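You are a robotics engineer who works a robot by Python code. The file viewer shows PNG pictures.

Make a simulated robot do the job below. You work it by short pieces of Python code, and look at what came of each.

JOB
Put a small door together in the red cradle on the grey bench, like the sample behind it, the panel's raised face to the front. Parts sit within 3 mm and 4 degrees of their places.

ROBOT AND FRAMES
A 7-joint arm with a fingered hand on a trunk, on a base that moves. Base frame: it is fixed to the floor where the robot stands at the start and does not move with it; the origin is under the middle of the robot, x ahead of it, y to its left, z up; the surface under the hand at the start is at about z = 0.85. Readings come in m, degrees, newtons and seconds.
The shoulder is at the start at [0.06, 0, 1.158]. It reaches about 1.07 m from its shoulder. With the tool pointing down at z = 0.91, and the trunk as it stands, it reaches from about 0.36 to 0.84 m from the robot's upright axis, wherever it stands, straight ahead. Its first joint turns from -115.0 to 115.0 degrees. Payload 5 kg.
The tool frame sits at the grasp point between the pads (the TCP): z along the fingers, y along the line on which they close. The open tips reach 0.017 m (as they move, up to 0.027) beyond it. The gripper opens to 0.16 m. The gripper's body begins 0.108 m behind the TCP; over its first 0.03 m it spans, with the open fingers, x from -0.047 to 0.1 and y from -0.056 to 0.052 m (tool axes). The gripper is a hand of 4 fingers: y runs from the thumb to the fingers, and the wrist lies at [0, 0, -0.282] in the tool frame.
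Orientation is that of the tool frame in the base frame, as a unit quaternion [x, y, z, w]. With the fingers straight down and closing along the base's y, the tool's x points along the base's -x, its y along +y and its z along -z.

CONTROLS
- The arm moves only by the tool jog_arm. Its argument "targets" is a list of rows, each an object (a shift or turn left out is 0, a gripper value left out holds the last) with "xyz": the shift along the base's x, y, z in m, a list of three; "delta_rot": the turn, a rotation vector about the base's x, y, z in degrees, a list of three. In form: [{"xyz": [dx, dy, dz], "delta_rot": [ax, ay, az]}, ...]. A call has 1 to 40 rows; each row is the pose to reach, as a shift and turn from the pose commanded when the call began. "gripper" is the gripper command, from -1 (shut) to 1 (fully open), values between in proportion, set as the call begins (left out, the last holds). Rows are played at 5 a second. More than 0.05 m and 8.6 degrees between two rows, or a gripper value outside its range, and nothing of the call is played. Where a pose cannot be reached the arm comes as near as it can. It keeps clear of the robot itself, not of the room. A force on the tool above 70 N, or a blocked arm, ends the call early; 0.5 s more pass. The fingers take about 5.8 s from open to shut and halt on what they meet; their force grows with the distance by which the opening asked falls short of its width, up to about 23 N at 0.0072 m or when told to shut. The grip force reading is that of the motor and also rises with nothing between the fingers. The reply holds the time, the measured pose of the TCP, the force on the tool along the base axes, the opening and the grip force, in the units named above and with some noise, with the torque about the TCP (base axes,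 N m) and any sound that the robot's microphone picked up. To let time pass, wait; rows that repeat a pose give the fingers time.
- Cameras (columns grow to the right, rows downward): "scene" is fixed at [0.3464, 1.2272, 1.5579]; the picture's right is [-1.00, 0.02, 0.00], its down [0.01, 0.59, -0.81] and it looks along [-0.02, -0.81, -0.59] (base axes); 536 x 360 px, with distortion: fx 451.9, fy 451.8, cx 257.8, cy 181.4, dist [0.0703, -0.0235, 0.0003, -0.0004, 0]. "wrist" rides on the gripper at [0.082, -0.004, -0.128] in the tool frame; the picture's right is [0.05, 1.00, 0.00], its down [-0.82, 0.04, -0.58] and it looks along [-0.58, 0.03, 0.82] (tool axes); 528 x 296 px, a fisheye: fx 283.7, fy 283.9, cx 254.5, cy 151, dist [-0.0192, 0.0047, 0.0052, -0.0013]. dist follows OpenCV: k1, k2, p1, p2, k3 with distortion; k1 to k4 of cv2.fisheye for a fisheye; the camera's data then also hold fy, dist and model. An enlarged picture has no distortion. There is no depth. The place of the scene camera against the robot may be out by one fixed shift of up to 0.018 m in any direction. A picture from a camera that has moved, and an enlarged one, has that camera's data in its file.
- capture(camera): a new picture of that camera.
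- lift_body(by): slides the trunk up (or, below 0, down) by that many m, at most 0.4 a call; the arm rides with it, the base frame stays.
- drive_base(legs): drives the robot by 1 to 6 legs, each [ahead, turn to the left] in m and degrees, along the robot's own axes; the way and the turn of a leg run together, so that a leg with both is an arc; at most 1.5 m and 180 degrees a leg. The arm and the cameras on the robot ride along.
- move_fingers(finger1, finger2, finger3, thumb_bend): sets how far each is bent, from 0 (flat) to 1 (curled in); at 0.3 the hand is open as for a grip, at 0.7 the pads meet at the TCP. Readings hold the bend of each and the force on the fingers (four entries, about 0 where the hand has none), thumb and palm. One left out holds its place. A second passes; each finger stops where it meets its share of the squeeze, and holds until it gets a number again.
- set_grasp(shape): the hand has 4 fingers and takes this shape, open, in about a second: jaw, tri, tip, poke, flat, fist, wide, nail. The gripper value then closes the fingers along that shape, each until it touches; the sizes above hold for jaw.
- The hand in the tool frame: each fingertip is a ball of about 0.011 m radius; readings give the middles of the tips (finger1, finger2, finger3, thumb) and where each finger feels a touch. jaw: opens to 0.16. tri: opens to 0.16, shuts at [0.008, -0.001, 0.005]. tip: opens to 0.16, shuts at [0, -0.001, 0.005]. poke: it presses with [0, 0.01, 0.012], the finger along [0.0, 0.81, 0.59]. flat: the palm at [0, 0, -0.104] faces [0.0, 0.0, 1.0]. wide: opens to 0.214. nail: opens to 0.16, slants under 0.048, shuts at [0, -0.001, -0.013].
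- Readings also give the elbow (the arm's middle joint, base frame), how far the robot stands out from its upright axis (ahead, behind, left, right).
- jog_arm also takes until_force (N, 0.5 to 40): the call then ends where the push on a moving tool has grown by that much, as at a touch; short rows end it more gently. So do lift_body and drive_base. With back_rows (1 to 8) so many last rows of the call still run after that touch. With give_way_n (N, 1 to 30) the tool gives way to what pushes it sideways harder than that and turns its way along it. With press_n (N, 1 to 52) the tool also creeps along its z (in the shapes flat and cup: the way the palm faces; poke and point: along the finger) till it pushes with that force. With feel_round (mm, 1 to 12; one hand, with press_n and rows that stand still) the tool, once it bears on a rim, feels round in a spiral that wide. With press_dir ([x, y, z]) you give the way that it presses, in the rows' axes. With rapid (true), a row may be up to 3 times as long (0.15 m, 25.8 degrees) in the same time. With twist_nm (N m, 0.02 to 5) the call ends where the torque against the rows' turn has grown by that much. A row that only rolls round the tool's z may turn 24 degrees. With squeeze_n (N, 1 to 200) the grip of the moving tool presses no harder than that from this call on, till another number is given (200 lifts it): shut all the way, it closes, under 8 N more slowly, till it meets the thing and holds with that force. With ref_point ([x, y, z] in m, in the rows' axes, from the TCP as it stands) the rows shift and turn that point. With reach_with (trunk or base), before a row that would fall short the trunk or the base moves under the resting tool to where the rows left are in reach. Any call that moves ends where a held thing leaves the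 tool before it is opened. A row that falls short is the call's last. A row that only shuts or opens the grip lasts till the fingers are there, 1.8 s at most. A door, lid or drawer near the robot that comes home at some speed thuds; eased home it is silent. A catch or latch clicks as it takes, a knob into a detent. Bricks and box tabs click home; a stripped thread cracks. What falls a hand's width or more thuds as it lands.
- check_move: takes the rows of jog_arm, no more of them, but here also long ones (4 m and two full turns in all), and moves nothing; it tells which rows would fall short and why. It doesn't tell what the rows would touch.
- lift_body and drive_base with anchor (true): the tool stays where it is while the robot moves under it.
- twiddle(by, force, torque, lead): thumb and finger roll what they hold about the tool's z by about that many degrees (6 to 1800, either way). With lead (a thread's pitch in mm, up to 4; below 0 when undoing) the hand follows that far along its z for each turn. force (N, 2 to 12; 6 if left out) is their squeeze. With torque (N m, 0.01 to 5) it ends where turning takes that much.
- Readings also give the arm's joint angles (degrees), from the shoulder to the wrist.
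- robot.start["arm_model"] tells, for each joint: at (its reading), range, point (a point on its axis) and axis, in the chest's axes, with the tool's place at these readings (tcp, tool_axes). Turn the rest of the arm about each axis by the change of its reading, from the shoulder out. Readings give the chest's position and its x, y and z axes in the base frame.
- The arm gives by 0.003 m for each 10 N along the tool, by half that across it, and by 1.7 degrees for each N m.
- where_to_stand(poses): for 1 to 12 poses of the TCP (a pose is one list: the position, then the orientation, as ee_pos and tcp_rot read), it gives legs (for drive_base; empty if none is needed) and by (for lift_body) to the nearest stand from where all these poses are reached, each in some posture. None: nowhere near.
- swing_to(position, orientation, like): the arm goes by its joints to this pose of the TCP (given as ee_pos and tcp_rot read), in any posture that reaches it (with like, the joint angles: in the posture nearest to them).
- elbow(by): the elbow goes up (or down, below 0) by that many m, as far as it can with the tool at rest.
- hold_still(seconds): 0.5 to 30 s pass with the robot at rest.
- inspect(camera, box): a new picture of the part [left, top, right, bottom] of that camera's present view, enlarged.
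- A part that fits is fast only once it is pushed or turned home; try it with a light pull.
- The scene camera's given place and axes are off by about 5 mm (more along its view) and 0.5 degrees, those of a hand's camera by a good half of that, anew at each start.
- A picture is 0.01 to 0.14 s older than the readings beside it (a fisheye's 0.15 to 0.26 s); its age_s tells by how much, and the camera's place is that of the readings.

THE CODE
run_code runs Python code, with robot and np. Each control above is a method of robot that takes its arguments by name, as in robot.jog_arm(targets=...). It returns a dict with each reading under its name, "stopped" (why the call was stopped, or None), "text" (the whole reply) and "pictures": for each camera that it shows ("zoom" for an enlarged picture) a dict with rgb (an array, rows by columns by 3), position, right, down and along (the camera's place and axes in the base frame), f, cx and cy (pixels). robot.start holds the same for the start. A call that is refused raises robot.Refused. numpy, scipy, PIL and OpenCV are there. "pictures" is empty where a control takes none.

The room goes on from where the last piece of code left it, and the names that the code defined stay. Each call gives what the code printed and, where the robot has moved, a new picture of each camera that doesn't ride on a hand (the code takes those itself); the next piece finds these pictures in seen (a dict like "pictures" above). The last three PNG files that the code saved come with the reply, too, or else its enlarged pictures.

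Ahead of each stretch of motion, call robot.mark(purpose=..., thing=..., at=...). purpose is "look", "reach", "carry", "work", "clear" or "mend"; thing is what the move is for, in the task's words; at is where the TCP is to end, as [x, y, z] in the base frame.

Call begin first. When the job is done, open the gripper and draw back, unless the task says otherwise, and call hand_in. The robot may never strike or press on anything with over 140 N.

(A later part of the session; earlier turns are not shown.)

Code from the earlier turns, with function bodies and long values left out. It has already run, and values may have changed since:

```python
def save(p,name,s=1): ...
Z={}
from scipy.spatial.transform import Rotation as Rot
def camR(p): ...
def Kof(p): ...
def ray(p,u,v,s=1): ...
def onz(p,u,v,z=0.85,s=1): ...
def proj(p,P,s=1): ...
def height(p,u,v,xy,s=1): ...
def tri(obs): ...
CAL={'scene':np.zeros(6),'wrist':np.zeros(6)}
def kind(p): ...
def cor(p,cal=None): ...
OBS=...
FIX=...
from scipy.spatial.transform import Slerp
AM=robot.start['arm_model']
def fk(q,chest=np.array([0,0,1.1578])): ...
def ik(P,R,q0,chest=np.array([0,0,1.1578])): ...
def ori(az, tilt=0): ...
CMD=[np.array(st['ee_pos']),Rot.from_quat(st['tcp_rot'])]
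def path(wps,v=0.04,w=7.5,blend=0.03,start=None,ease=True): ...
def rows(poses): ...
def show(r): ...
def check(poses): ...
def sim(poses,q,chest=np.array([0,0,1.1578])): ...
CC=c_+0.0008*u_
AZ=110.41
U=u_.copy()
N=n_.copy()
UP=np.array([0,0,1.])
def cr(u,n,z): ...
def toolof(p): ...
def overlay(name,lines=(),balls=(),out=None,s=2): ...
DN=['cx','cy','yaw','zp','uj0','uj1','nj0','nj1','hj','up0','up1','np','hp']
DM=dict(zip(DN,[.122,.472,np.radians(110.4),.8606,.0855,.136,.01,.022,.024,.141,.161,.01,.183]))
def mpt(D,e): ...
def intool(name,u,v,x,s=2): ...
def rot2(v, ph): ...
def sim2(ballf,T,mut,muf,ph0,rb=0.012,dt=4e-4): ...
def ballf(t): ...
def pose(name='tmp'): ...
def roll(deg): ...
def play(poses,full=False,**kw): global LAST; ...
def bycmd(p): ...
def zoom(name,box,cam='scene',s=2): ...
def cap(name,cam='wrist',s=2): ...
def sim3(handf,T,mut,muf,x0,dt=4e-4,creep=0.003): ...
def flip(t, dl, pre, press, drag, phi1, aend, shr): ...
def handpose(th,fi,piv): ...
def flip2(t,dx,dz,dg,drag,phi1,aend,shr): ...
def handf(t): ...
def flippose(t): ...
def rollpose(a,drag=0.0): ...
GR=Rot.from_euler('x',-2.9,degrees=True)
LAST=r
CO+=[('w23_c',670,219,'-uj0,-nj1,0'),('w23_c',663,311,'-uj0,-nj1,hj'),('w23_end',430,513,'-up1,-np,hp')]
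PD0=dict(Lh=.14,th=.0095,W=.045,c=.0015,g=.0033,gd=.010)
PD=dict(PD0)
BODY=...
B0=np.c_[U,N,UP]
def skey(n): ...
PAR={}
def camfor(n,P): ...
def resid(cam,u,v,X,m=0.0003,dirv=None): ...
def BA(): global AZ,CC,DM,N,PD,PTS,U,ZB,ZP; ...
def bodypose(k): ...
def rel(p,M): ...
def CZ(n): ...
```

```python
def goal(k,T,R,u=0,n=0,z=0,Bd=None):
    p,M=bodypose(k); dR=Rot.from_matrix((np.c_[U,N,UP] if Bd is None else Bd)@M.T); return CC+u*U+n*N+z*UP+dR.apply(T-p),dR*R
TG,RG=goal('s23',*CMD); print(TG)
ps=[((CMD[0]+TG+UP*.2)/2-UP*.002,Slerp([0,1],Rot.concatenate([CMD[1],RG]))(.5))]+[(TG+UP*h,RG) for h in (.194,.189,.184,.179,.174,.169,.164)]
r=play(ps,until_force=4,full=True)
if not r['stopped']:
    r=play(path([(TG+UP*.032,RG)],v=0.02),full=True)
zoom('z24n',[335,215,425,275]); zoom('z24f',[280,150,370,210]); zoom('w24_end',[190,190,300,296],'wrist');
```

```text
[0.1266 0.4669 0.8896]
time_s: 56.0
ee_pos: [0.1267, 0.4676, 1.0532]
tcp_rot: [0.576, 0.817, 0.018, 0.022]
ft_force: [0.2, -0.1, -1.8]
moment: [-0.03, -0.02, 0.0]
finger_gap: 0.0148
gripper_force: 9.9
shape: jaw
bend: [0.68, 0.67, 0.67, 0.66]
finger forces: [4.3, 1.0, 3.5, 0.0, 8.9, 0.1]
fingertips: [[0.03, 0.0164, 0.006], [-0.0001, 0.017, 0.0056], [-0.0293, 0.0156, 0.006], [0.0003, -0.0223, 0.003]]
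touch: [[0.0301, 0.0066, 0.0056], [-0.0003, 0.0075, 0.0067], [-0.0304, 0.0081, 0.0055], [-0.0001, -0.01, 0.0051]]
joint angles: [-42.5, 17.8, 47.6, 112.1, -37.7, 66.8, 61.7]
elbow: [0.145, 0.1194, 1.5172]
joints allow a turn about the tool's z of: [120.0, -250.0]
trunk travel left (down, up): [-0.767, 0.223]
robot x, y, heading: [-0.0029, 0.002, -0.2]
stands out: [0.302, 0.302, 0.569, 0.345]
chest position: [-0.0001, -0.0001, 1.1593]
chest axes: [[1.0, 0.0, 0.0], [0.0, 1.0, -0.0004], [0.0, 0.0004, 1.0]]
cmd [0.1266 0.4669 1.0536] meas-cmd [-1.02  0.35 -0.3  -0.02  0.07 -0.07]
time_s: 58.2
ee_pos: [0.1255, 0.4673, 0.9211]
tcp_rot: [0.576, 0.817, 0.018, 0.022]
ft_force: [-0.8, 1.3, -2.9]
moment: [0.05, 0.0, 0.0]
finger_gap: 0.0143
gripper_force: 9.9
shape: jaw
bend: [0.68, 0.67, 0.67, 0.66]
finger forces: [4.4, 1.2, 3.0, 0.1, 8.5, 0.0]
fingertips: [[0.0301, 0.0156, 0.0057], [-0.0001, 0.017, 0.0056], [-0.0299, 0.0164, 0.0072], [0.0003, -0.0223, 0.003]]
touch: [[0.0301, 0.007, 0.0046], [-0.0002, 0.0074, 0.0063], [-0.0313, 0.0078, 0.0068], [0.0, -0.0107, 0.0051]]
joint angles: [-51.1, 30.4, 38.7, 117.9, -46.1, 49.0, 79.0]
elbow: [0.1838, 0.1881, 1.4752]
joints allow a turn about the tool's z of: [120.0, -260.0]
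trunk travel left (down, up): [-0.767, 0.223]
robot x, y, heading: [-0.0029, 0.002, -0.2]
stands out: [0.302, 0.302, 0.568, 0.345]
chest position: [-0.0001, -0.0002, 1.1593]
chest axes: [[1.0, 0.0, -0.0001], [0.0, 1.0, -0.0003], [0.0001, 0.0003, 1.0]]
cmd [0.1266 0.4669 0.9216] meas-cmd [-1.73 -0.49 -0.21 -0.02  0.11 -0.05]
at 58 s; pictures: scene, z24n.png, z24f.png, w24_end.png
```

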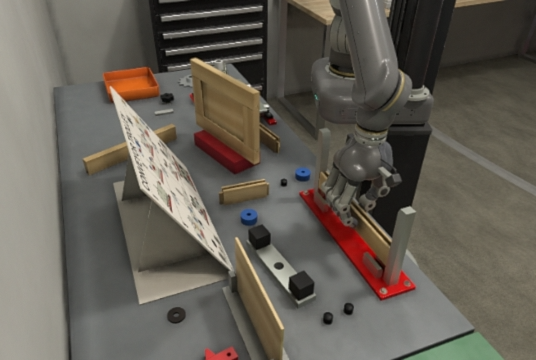

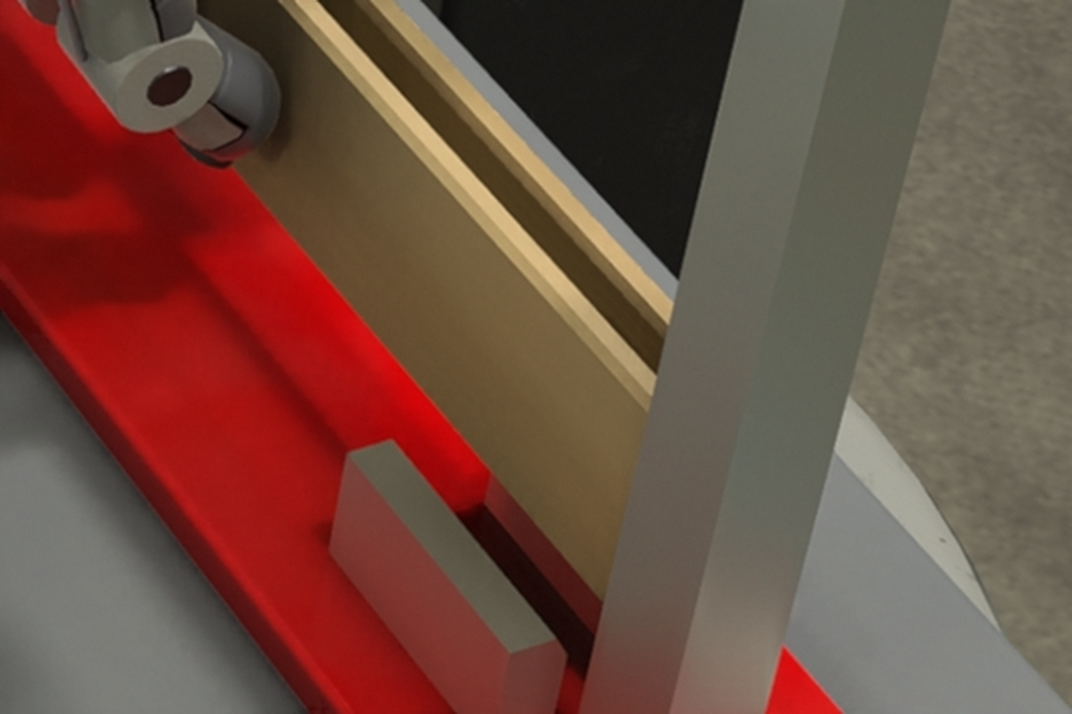

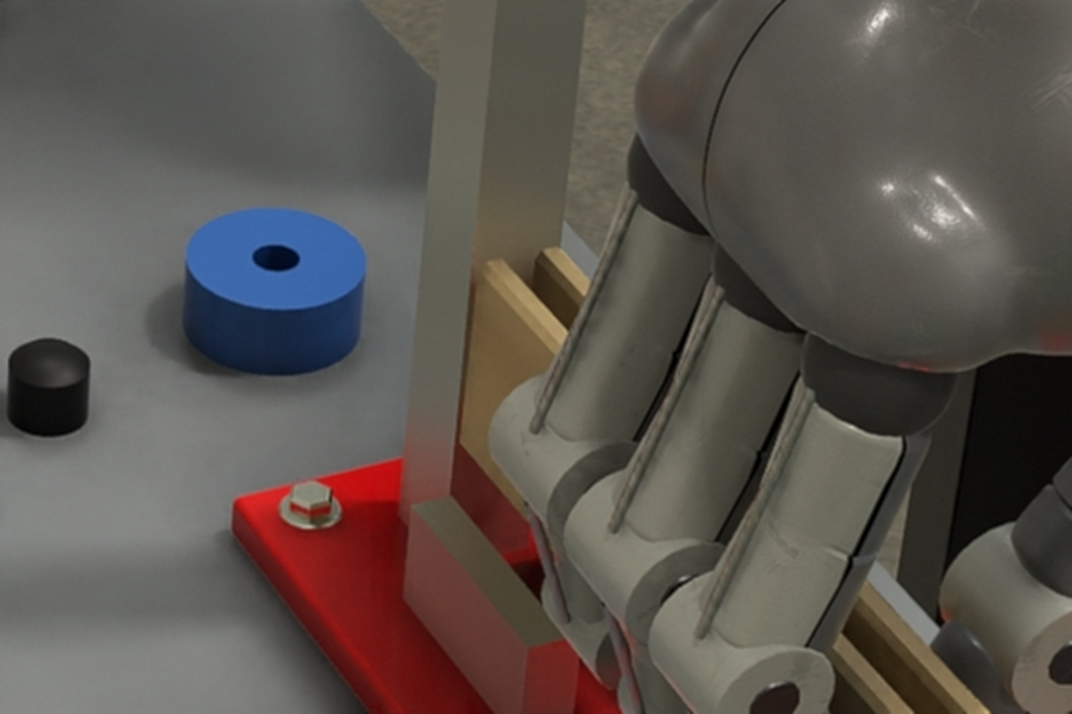

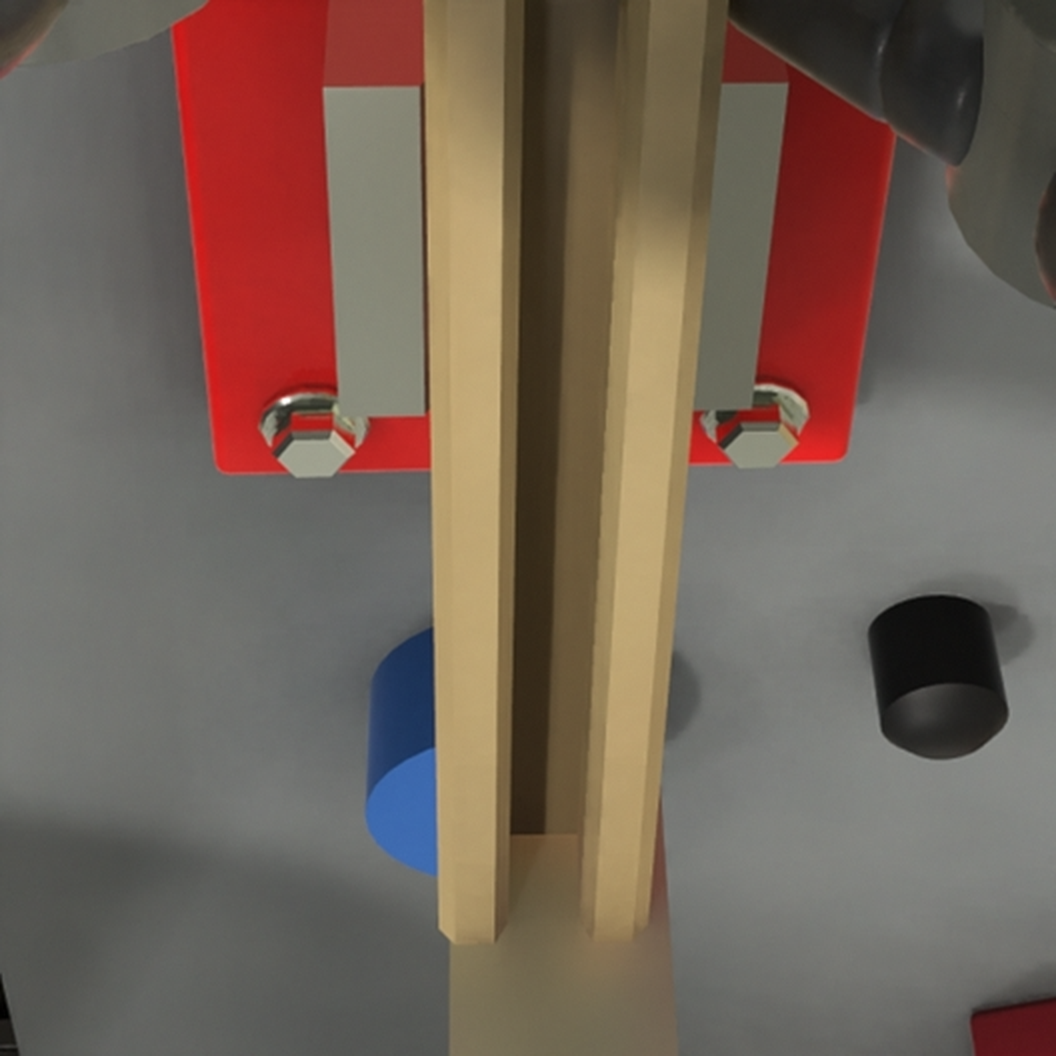

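```python
CO+=[('w24_end',323,88,'-uj0,-nj1,hj'),('w24_end',787,83,'-uj0,nj1,hj'),('w24_end',338,416,'-uj1,-nj1,hj'),('w24_end',753,408,'-uj1,nj1,hj')]
BODY['s24']=dict(p=cr(0,0,.89),obs=[('w24_end',439,928,'-Lh,-th,W-c'),('w24_end',650,924,'-Lh,th,W-c'),('w24_end',455,944,'-Lh,-th+c,W'),('w24_end',577,834,'-Lh,g,W-gd'),('w24_end',424,2,'-.05,-th,W-c',0),('w24_end',728,2,'-.05,th,W-c',0),
('z24f',481,272,'-Lh,th,W-c'),('z24f',458,443,'-Lh,th,.001'),('z24f',558,247,'-Lh,-th+c,W'),
('z24n',280,3,'.04,th,W-c',0),('z24n',646,409,'.13,th,W-c',0),('z24n',240,172,'.04,th,.001',0),('z24n',600,602,'.13,th,.001',0),('z24n',675,303,'.12,-th+c,W',0)])
BA(); print(rel(*bodypose('s24')))
```

```text
chi2 77.7 n 262 par 125 [(1.6, "('z_crL', 447, 58, 'uj0,-nj1,hj')"), (1.6, "(('z24n', 240, 172, '.04,th,.001', 0), 's24')"), (1.7, "(('z24f', 481, 272, '-Lh,th,W-c'), 's24')"), (2.7, "('z_crR', 403, 415, '-uj1,nj1,0')")]
{'scene': array([ 0.0053,  0.0054,  0.0084,  0.0032, -0.0045, -0.0019]), 'wrist': array([-0.0005, -0.0021,  0.0008, -0.0023, -0.001 , -0.0018])} 0.8506405019010385
{'cx': 0.1243, 'cy': 0.4697, 'yaw': 1.9287, 'zp': 0.8606, 'uj0': 0.0853, 'uj1': 0.1352, 'nj0': 0.01, 'nj1': 0.022, 'hj': 0.0239, 'up0': 0.1409, 'up1': 0.1609, 'np': 0.0101, 'hp': 0.1823} 110.50512886063576
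{'Lh': 0.1402, 'th': 0.0096, 'W': 0.0452, 'c': 0.0015, 'g': 0.0033, 'gd': 0.0099}
station [0.382  0.2827 1.2995] [ 0.2  0.  -0.2] [-0.05 -0.01 -0.01]
station [ 0.6239 -0.0346  1.0816] [ 0.  -0.3 -0.2] [-0.01  0.01 -0.02]
station [0.0866 0.5446 1.2185] [0.4 0.4 0.1] [-0.02 -0.06 -0.  ]
station [ 0.6542 -0.1118  1.0291] [-0.2  0.1 -0. ] [-0.01 -0.    0.03]
station [0.0892 0.5432 1.0467] [-0.6 -0.4 -0. ] [0.   0.02 0.03]
(array([-0.41, -0.89, 32.26]), array([-1.02,  0.33,  0.11]))
at 58 s; pictures: none, as the robot has not moved
```

```python
TG,RG=goal('s24',*CMD); print(TG)
ps=[(TG+UP*h,RG) for h in (.029,.025,.021,.017,.012,.007,.004,.002,0,-.0015,-.003,-.0045)]
r=play(ps,until_force=7,full=True)
zoom('z25n',[335,225,425,285]); zoom('z25f',[280,160,370,220]); zoom('w25_end',[190,190,300,296],'wrist');
```

```text
[0.1277 0.468  0.8894]
time_s: 61.1
ee_pos: [0.1259, 0.4679, 0.8882]
tcp_rot: [0.576, 0.817, 0.008, 0.02]
ft_force: [0.2, -0.9, -0.5]
moment: [0.01, 0.03, -0.03]
finger_gap: 0.0145
gripper_force: 10.0
shape: jaw
bend: [0.68, 0.67, 0.67, 0.66]
finger forces: [4.3, 1.1, 3.2, 0.0, 9.2, 0.1]
fingertips: [[0.0301, 0.0156, 0.0057], [-0.0001, 0.017, 0.0056], [-0.0299, 0.0164, 0.0072], [0.0003, -0.0223, 0.003]]
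touch: [[0.0303, 0.0071, 0.0042], [0.0001, 0.0065, 0.0061], [-0.03, 0.0075, 0.0063], [-0.0004, -0.0119, 0.0053]]
joint angles: [-52.1, 35.0, 37.0, 117.0, -48.7, 46.7, 81.7]
elbow: [0.1941, 0.2089, 1.4546]
joints allow a turn about the tool's z of: [130.0, -260.0]
trunk travel left (down, up): [-0.767, 0.223]
robot x, y, heading: [-0.0029, 0.002, -0.2]
stands out: [0.302, 0.302, 0.572, 0.345]
chest position: [0.0007, -0.0007, 1.1576]
chest axes: [[1.0, 0.0, 0.0], [0.0, 1.0, -0.0002], [0.0, 0.0002, 1.0]]
stopped in row 12: the force on the tool changed by as much as was asked; the commanded pose now lies on the row's line, as far along as the tool got
cmd [0.1277 0.468  0.8885] meas-cmd [-1.69 -0.09  0.   -0.03 -0.03 -0.2 ]
at 61 s; pictures: scene, z25n.png, z25f.png, w25_end.png
```

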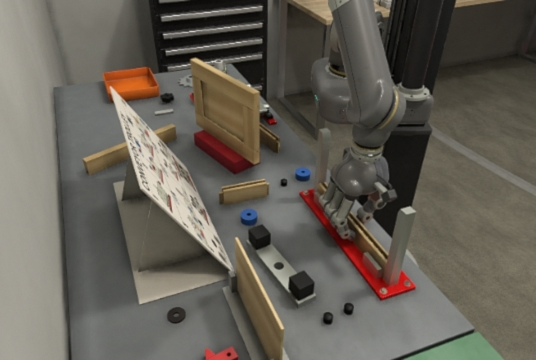

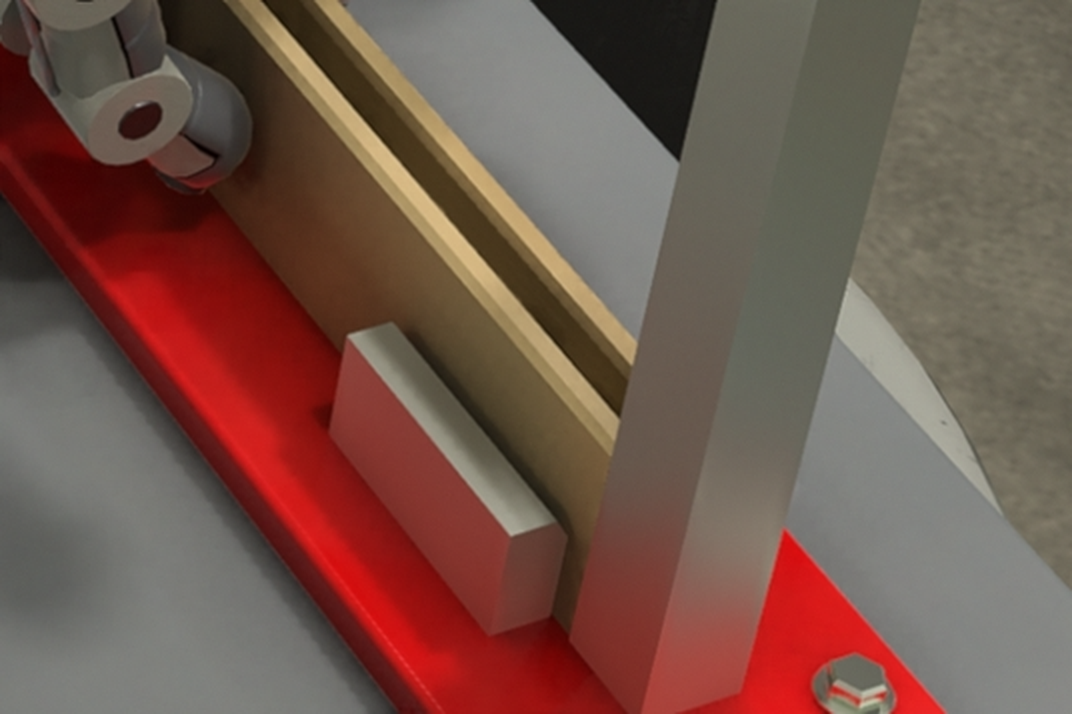

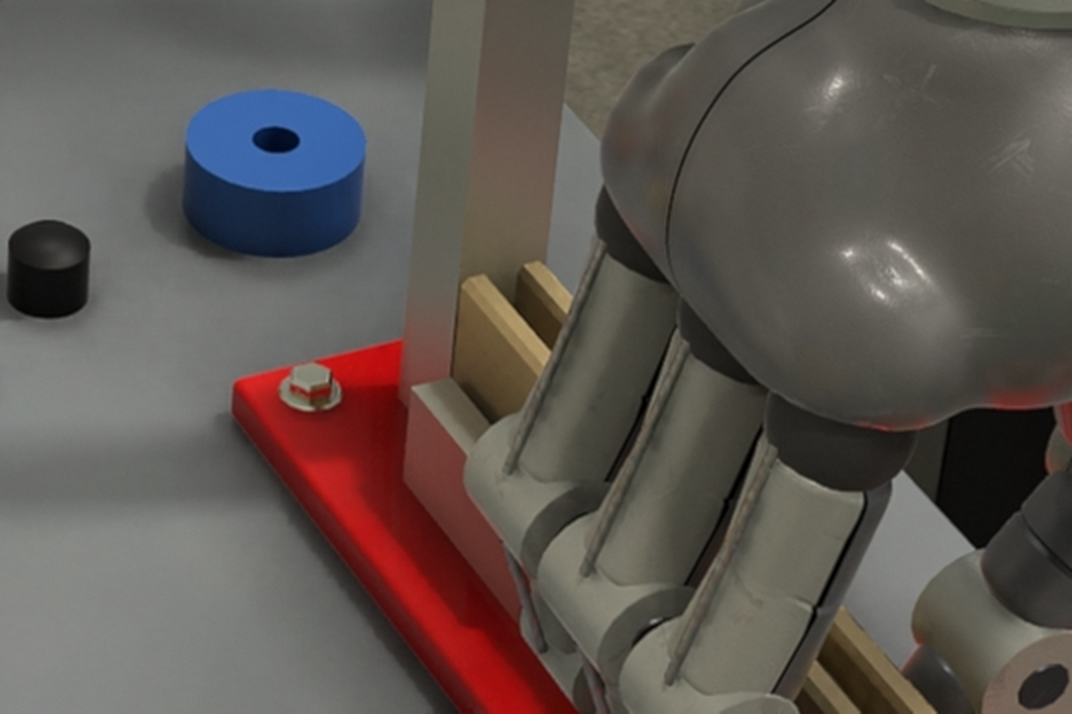

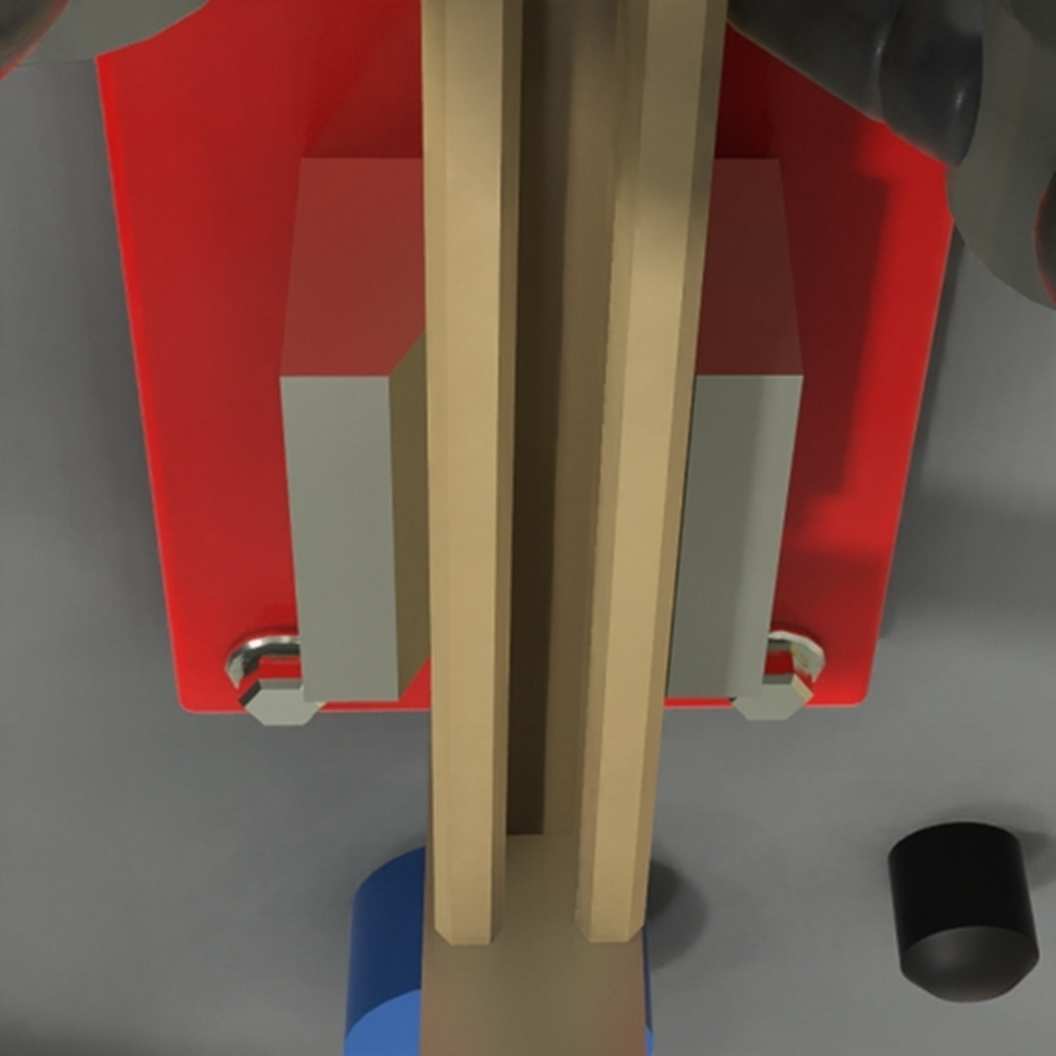

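```python
p=CZ('z_railB'); a=onz(p,529,565,ZB+.0005,2); b=onz(p,353,427,ZB+.001,2); dB=(b-a); dB[2]=0; dB/=np.linalg.norm(dB); cB=a+dB*.0556+np.array([dB[1],-dB[0],0])*.0096; azB=np.degrees(np.arctan2(dB[1],dB[0])); print(cB,azB)
p=CZ('z_railA'); a=onz(p,226,481,ZB+.0005,2); b=onz(p,735,378,ZB+.001,2); dA=(b-a); dA[2]=0; print(np.linalg.norm(dA)); dA/=np.linalg.norm(dA); cA=(a+b)/2+np.array([-dA[1],dA[0],0])*.0096; azA=np.degrees(np.arctan2(dA[1],dA[0]))%360; print(cA,azA)
TAU=26; PINCH=np.array([0,-0.0005,0.005])
def tcp(pinch,R): return pinch-R.apply(PINCH)
RgB=ori(azB+180,-TAU)*GR; GB=tcp(np.r_[(cB+dB*.0235)[:2],ZB+.0287],RgB)
RgA=ori(azA,TAU)*GR; GA=tcp(np.r_[(cA+dA*.0235)[:2],ZB+.0287],RgA)
RpR=ori(AZ,90-TAU)*GR; PR=tcp(cr(-.1403+.0287,0,ZP+.045+.0555+.0235),RpR)
RpL=ori(AZ,TAU-90)*GR; PL=tcp(cr(.1403-.0287,0,ZP+.045+.0555+.0235),RpL)
def axis6(q):
    R=np.eye(3)
    for i in range(5):
        a=np.array(AM['axis'][i]); R=R@Rot.from_rotvec(a/np.linalg.norm(a)*np.radians(q[i]-AM['at'][i])).as_matrix()
    return R@np.array(AM['axis'][5])
print('axis6 at z7b',axis6([-8.4,47.5,-3.0,88.1,-46.4,49.6,-93.4]))
keys=[('up',cr(0,0,1.10),ori(AZ)),('mid',[.24,.2,1.13],ori(118,-15)),('Bup',GB+UP*.2,RgB),('B',GB,RgB),('Bup',GB+UP*.28,RgB),('mid',[.2,.3,1.2],ori(115,15)),('Rup',PR+UP*.15+U*.02,RpR),('R',PR,RpR),('Rup',PR+UP*.1+U*.05,RpR),('Aup',GA+UP*.2,RgA),('A',GA,RgA),('Aup',GA+UP*.2,RgA),('Lup',PL+UP*.1-U*.02,RpL),('L',PL,RpL)]
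q=np.array(LAST['joint angles']); cur=tuple(CMD)
for nm,p,r in keys:
    q,e=sim(path([(p,r)],v=.08,w=15,start=cur,ease=False),q); cur=(np.array(p),r); print(nm,q.round(0),round(e,1),fk(q)[2][[3,5]].round(3).tolist(),axis6(q).round(2))
check([(np.array(p),r) for _,p,r in keys])
```

```text
[0.3003 0.0619 0.8511] -57.46132663459252
0.1108682425805129
[0.3627 0.3306 0.8514] 197.0142354438485
axis6 at z7b [-0.1598  0.5518 -0.8186]
up [-39.  15.  50. 108. -34.  74.  52.] 0.0 [[0.138, 0.102, 1.525], [0.124, 0.47, 1.382]] [-0.83  0.26 -0.5 ]
mid [-32. -18.  -0. 135.  -5.  78. -26.] 24.7 [[-0.009, -0.044, 1.538], [0.303, 0.152, 1.395]] [-0.11  0.95 -0.3 ]
Bup [ -7.  -9. -18. 136.  -5.  82. -76.] 18.1 [[0.038, -0.015, 1.546], [0.369, -0.071, 1.337]] [ 0.52  0.79 -0.32]
B [ -1.  21. -14. 144.  28.  47. -95.] 0.0 [[0.237, -0.008, 1.504], [0.369, -0.071, 1.137]] [ 0.68  0.59 -0.44]
Bup [ -4. -15. -14. 129. -12.  98. -76.] 0.0 [[-0.002, -0.014, 1.542], [0.369, -0.071, 1.417]] [ 0.52  0.79 -0.32]
mid [-64.  -7.   9. 113. -41. 102.  17.] 38.3 [[0.052, -0.004, 1.547], [0.169, 0.366, 1.472]] [-0.52  0.5  -0.7 ]
Rup [-93.  38.  -4.  85. -92. 159.  -2.] 0.0 [[0.047, 0.268, 1.439], [0.053, 0.62, 1.26]] [ 0.07 -0.05 -1.  ]
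R [-85.  49.   7.  91. -71. 129.  33.] 0.0 [[0.082, 0.316, 1.383], [0.06, 0.601, 1.11]] [-0.36 -0.3  -0.88]
Rup [-94.  45.  -4.  79. -86. 154.   4.] 0.0 [[0.04, 0.302, 1.401], [0.043, 0.648, 1.21]] [-0.01 -0.08 -1.  ]
Aup [-69.  -8. -10. 136. -40.  40. -36.] 0.0 [[0.06, -0.018, 1.546], [0.224, 0.274, 1.337]] [-0.56  0.39 -0.73]
A [ -58.   21.    1.  143. -117.   19.   56.] 0.1 [[0.153, 0.149, 1.505], [0.224, 0.274, 1.137]] [ 0.02 -0.72 -0.69]
Aup [-53.  -8.   5. 136. -36.  38. -39.] 0.0 [[0.047, -0.011, 1.546], [0.224, 0.274, 1.337]] [-0.55  0.43 -0.72]
Lup [-64.   9.   7. 141. 115.  49. -79.] 0.0 [[0.1, 0.093, 1.533], [0.169, 0.31, 1.21]] [ 0.65  0.76 -0.06]
L [ -68.   28.    5.  139.  125.   60. -100.] 0.0 [[0.138, 0.199, 1.483], [0.162, 0.328, 1.11]] [ 0.7   0.63 -0.34]
every row is in reach
fingertips at the last pose, as now bent (base frame): [[0.095, 0.592, 1.011], [0.101, 0.581, 0.984], [0.106, 0.569, 0.957], [0.065, 0.567, 0.984]]
at 61 s; pictures: scene
```

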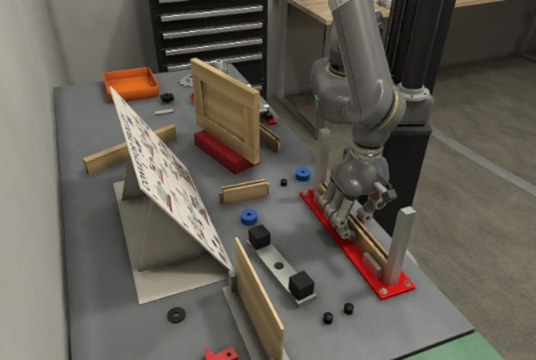

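```python
robot.mark(purpose='clear',thing='lower long bar of the door',at=[float(x) for x in CMD[0]+UP*0.0])
r=play([tuple(CMD)],gripper=-1+2*0.040/0.16)
robot.mark(purpose='reach',thing='first short bar of the door',at=[float(x) for x in GB])
ps=path([(CMD[0]+UP*.10,CMD[1]),(cr(-.03,.02,1.12),ori(AZ)),([.25,.19,1.14],ori(118,-15)),(GB+UP*.19,RgB),(GB+UP*.045,RgB)],v=0.04); print(len(ps)); check(ps)
r=play(ps,full=True)
cap('w26'); zoom('w26_all',[140,20,390,270],'wrist'); zoom('z26',[180,20,400,180]);
```

```text
{'stopped': None, 'time_s': 62.5, 'ee_pos': [0.1259, 0.4682, 0.888], 'tcp_rot': [0.575, 0.818, 0.007, 0.02], 'ft_force': [-0.1, 0.3, -0.4], 'moment': [0.02, -0.01, 0.01], 'finger_gap': 0.0406, 'gripper_force': 0.1, 'bend': [0.6, 0.6, 0.6, 0.6], 'finger forces': [0.0, 0.0, 0.1, 0.0, 0.0, 0.1], 'fingertips': [[0.0297, 0.0306, 0.0067], [-0.0005, 0.0302, 0.0072], [-0.0301, 0.0315, 0.0054], [0.0002, -0.0332, 0.0037]], 'joint angles': [-52.2, 35.0, 36.9, 117.0, -48.8, 46.7, 81.7], 'elbow': [0.193, 0.2126, 1.4554], 'chest position': [0.0007, -0.0006, 1.1576]}
cmd [0.1277 0.468  0.8885] meas-cmd [-1.7   0.19 -0.18  0.01 -0.08 -0.3 ]
22
every row is in reach
fingertips at the last pose, as now bent (base frame): [[0.324, 0.081, 0.938], [0.338, 0.059, 0.924], [0.354, 0.036, 0.912], [0.285, 0.025, 0.924]]
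time_s: 68.4
ee_pos: [0.3134, 0.0408, 0.9306]
tcp_rot: [0.471, 0.853, 0.128, -0.185]
ft_force: [0.2, -0.2, 0.6]
moment: [0.0, 0.02, -0.01]
finger_gap: 0.041
gripper_force: 0.0
shape: jaw
bend: [0.6, 0.6, 0.6, 0.6]
finger forces: [0.0, 0.1, 0.1, 0.0, 0.0, 0.1]
fingertips: [[0.0297, 0.0306, 0.0067], [-0.0005, 0.0302, 0.0072], [-0.0301, 0.0315, 0.0054], [0.0002, -0.0332, 0.0037]]
joint angles: [85.7, 90.0, 94.7, 143.8, -92.3, 94.7, -4.1]
elbow: [0.128, -0.3814, 1.1615]
joints allow a turn about the tool's z of: [180.0, -160.0]
trunk travel left (down, up): [-0.767, 0.223]
robot x, y, heading: [-0.0029, 0.002, -0.2]
stands out: [0.425, 0.302, 0.345, 0.456]
chest position: [0.0006, -0.001, 1.1573]
chest axes: [[1.0, 0.0, 0.0], [0.0, 1.0, 0.0001], [0.0, -0.0001, 1.0]]
cmd [0.3143 0.0403 0.9289] meas-cmd [-1.62 -0.32  1.09  0.22 -0.08 -0.23]
at 68 s; pictures: scene, w26.png, w26_all.png, z26.png
```

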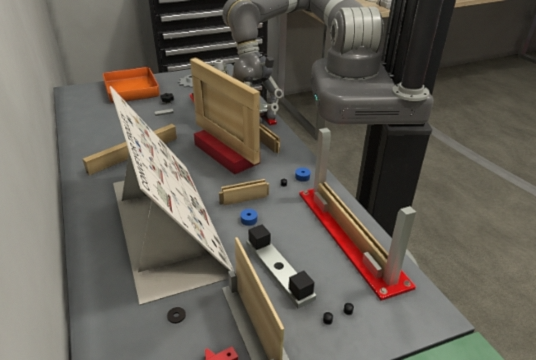

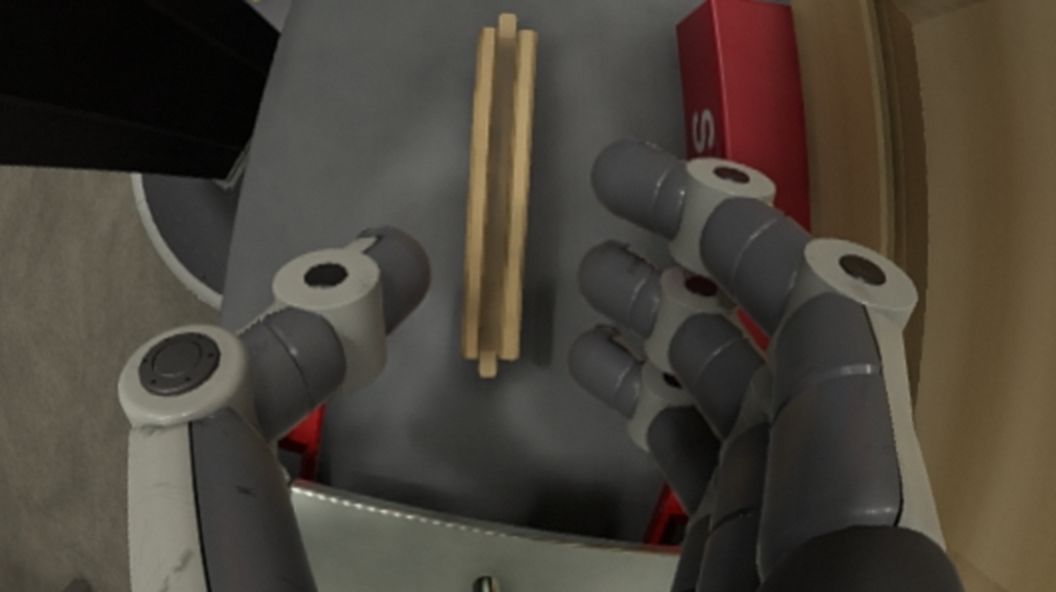

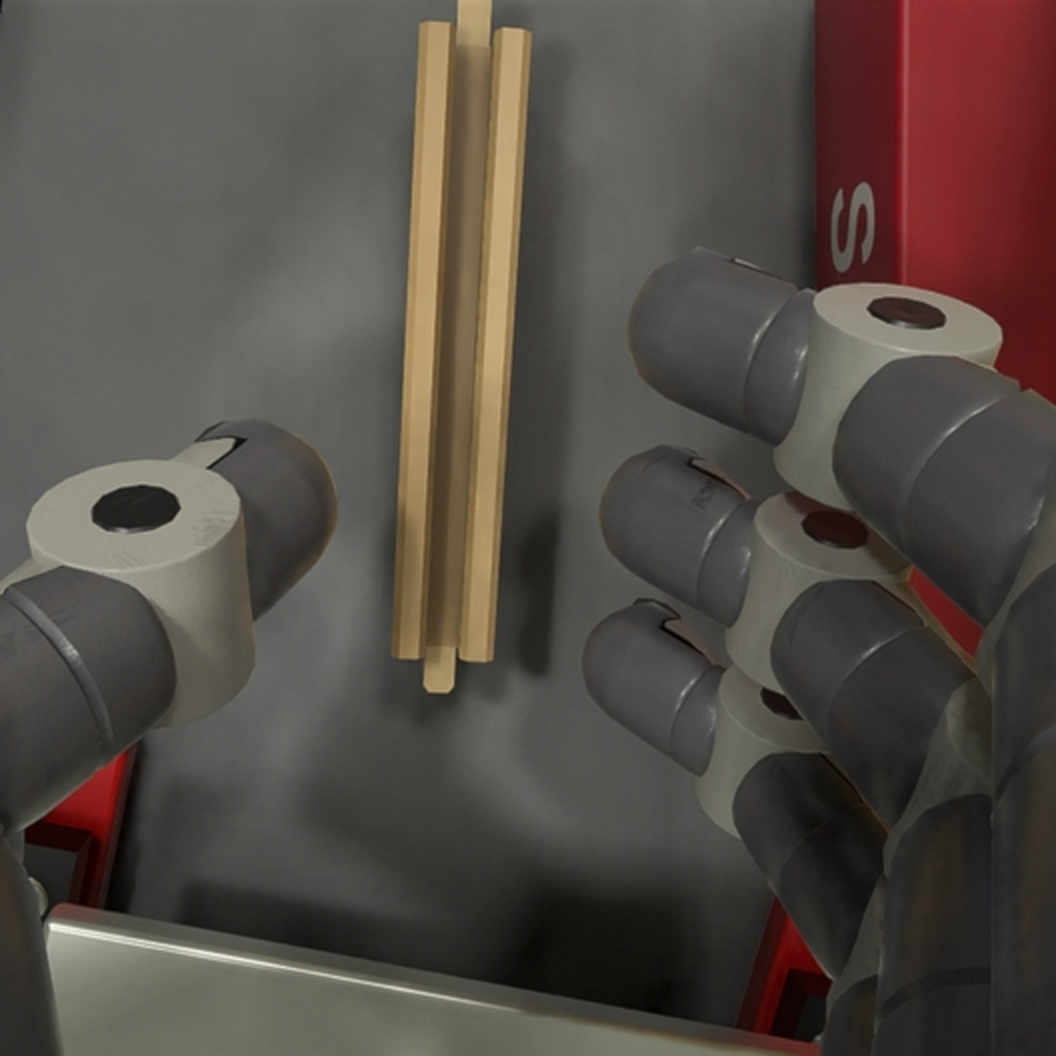

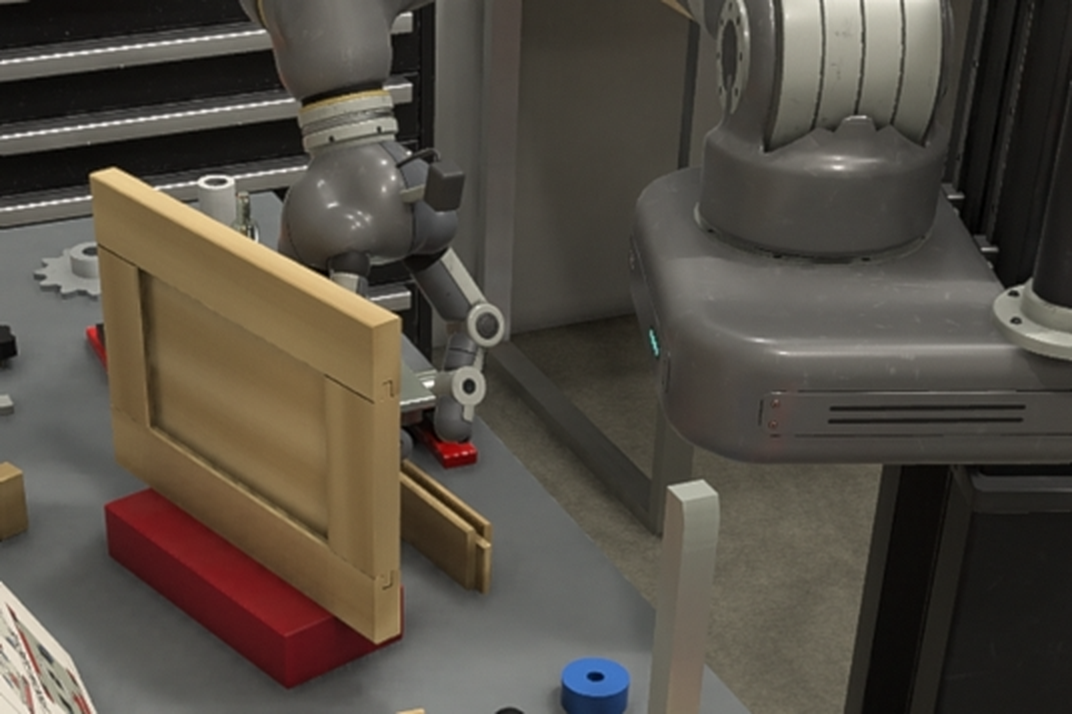

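```python
zoom('w26_f',[224,0,284,60],'wrist'); zoom('w26_b',[215,145,275,205],'wrist')
X=[onz(CZ('w26_all'),u,v,ZB+.0436,2) for u,v in [(419,24),(532,32),(392,657),(495,661)]]
a=(X[0]+X[1])/2;b=(X[2]+X[3])/2; print(np.linalg.norm(X[0]-X[1]),np.linalg.norm(X[2]-X[3]),np.linalg.norm(a-b),(a+b)/2,np.degrees(np.arctan2(*(b-a)[1::-1])),cB,azB)
print(axis6(LAST['joint angles']))
```

```text
0.019119206873259312 0.019188070583647566 0.10976614841546245 [0.2998 0.0616 0.8942] -59.10064620758076 [0.3003 0.0619 0.8511] -57.46132663459252
[-0.4661  0.8822 -0.0676]
at 68 s; pictures: w26_f.png, w26_b.png
```

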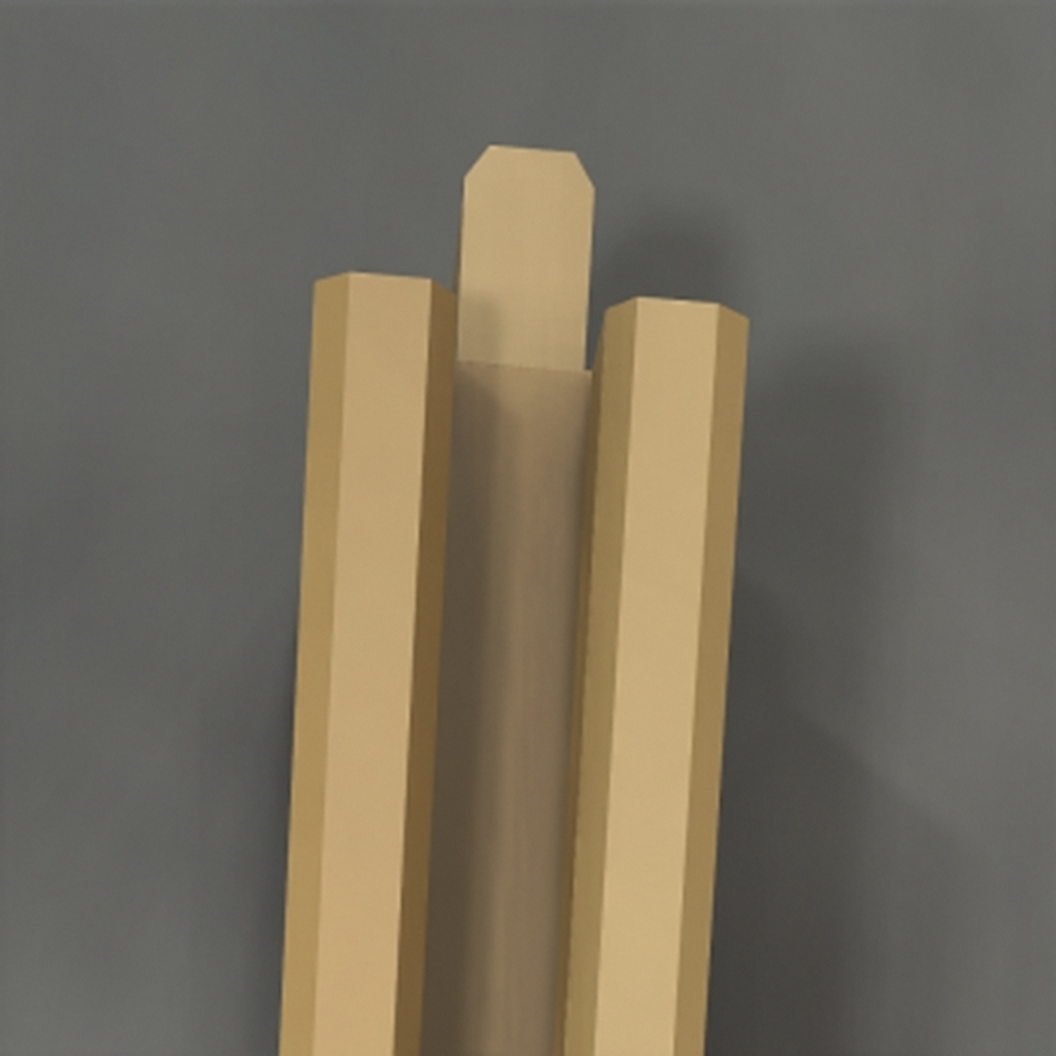

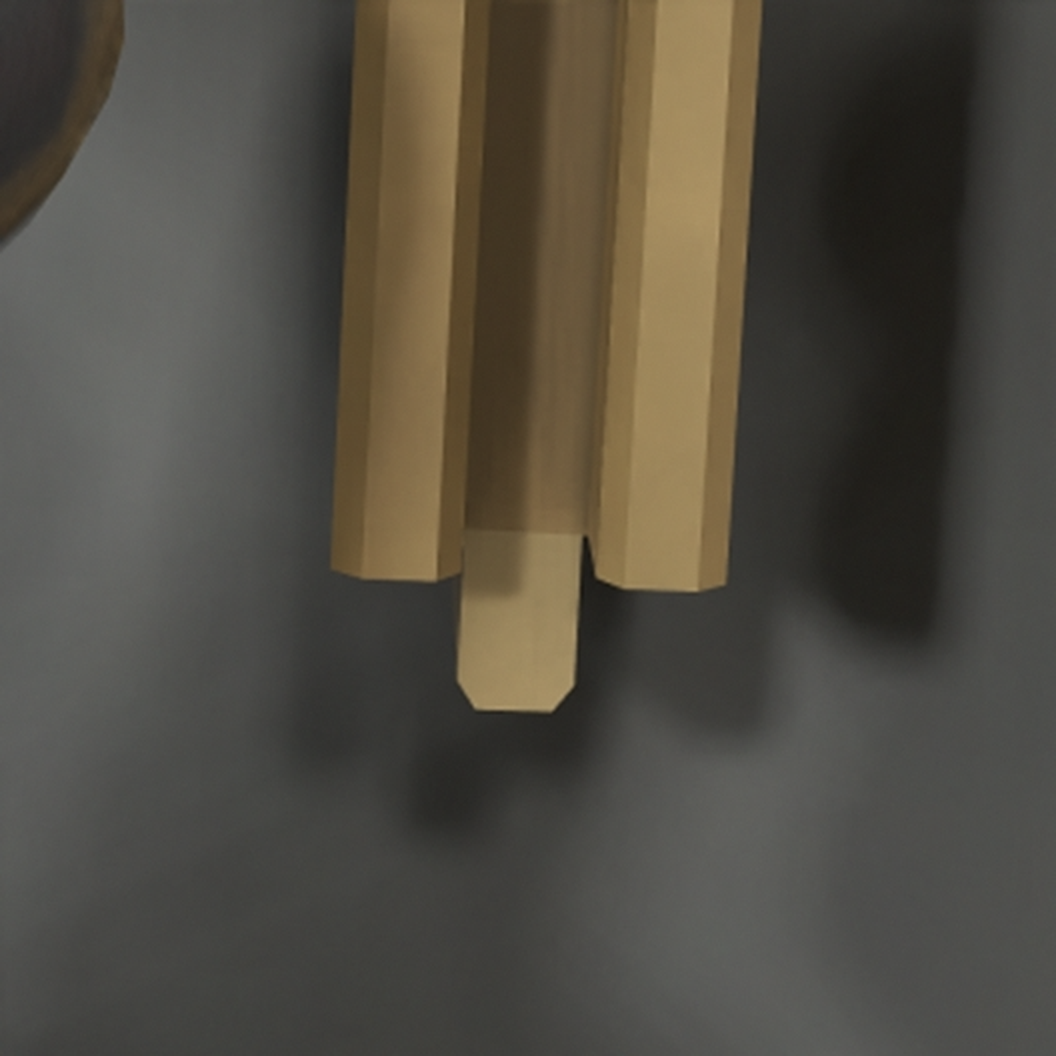

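```python
cB=(a+b)/2; azB=np.degrees(np.arctan2(*(b-a)[1::-1])); dB=(b-a)/np.linalg.norm(b-a)
RgB=ori(azB+180,-TAU)*GR; GB=tcp(np.r_[(cB+dB*.0225)[:2],ZB+.0283],RgB)
ps=[(GB+UP*h,RgB) for h in (.036,.024,.012,.006)]
r=play(ps,gripper=-1+2*0.032/0.16)
r=play([(GB+UP*h,RgB) for h in (.003,.001,0)],until_force=2.5)
zoom('w27_all',[140,0,390,250],'wrist');
```

```text
{'stopped': None, 'time_s': 69.7, 'ee_pos': [0.3111, 0.04, 0.8906], 'tcp_rot': [0.485, 0.845, 0.132, -0.184], 'ft_force': [-0.6, 0.2, -1.2], 'moment': [0.01, 0.0, 0.0], 'finger_gap': 0.031, 'gripper_force': 0.1, 'bend': [0.62, 0.62, 0.62, 0.62], 'finger forces': [0.0, 0.0, 0.0, 0.0, 0.0, 0.0], 'fingertips': [[0.0304, 0.0265, 0.0069], [0.0, 0.0262, 0.0064], [-0.0298, 0.0265, 0.0055], [-0.0001, -0.0277, 0.004]], 'joint angles': [86.7, 92.0, 87.9, 144.7, -97.6, 91.0, -1.9], 'elbow': [0.1236, -0.3862, 1.1433], 'chest position': [0.0002, 0.0001, 1.1561]}
cmd [0.3127 0.0406 0.8895] meas-cmd [-1.82 -0.16  0.5   0.08 -0.05  0.02]
{'stopped': None, 'time_s': 70.7, 'ee_pos': [0.3119, 0.0419, 0.8827], 'tcp_rot': [0.486, 0.844, 0.133, -0.183], 'ft_force': [-0.2, 0.6, -0.8], 'moment': [-0.01, 0.01, 0.01], 'finger_gap': 0.0322, 'gripper_force': 0.0, 'bend': [0.62, 0.62, 0.62, 0.62], 'finger forces': [0.0, 0.1, 0.0, 0.1, 0.1, 0.0], 'fingertips': [[0.0301, 0.0273, 0.0068], [0.0, 0.0262, 0.0064], [-0.0298, 0.0265, 0.0055], [-0.0008, -0.0293, 0.0041]], 'joint angles': [86.8, 92.1, 86.6, 144.7, -98.4, 90.3, -1.8], 'elbow': [0.1216, -0.383, 1.1426], 'chest position': [0.0001, 0.0001, 1.156]}
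cmd [0.3127 0.0406 0.8835] meas-cmd [-1.22  0.46 -0.64 -0.08 -0.05  0.05]
at 71 s; pictures: scene, w27_all.png
```

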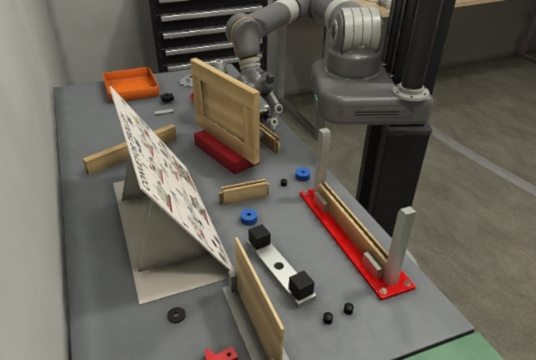

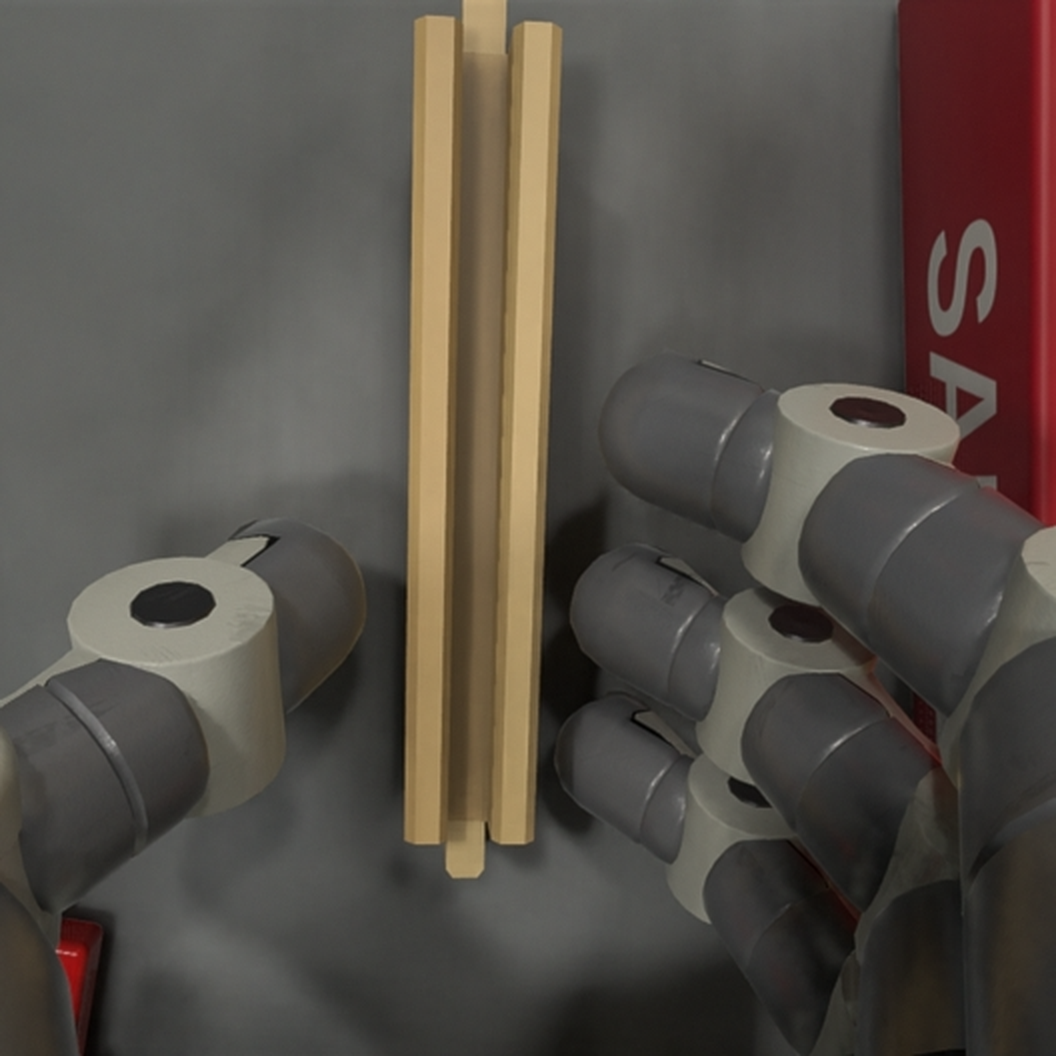

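```python
X=[onz(CZ('w27_all'),u,v,ZB+.0436,2) for u,v in [(414,19),(563,28),(403,840),(534,841)]]
a=(X[0]+X[1])/2;b=(X[2]+X[3])/2; print(np.linalg.norm(X[0]-X[1]),np.linalg.norm(a-b),(a+b)/2,np.degrees(np.arctan2(*(b-a)[1::-1])))
r=play([tuple(CMD)],gripper=-1,squeeze_n=9,full=True)
zoom('w28_all',[140,0,390,250],'wrist');
```

```text
0.01916004700792612 0.10954404006819897 [0.2998 0.0615 0.8942] -59.028590561083945
time_s: 72.2
ee_pos: [0.3118, 0.042, 0.8826]
tcp_rot: [0.486, 0.845, 0.133, -0.182]
ft_force: [0.6, -0.3, -0.8]
mean force: [0.14, 0.03, 0.28]
moment: [-0.02, 0.0, 0.0]
finger_gap: 0.0163
gripper_force: 9.1
shape: jaw
bend: [0.66, 0.66, 0.66, 0.66]
finger forces: [2.5, 2.9, 2.5, 0.1, 7.9, 0.0]
fingertips: [[0.0299, 0.0171, 0.0057], [0.0002, 0.0175, 0.0064], [-0.0298, 0.0186, 0.0063], [-0.0003, -0.0203, 0.004]]
touch: [[0.0294, 0.009, 0.0043], [0.0, 0.009, 0.0062], [-0.0294, 0.0088, 0.0049], [0.0004, -0.01, 0.0037]]
joint angles: [86.8, 92.1, 86.6, 144.7, -98.5, 90.3, -1.8]
elbow: [0.1216, -0.383, 1.1426]
joints allow a turn about the tool's z of: [180.0, -170.0]
trunk travel left (down, up): [-0.767, 0.223]
robot x, y, heading: [-0.0029, 0.002, -0.2]
stands out: [0.42, 0.302, 0.345, 0.458]
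chest position: [0.0002, 0.0001, 1.156]
chest axes: [[1.0, 0.0, 0.0], [0.0, 1.0, 0.0001], [0.0, -0.0001, 1.0]]
cmd [0.3127 0.0406 0.8835] meas-cmd [-1.31  0.49 -0.74 -0.1  -0.12  0.01]
at 72 s; pictures: scene, w28_all.png
```

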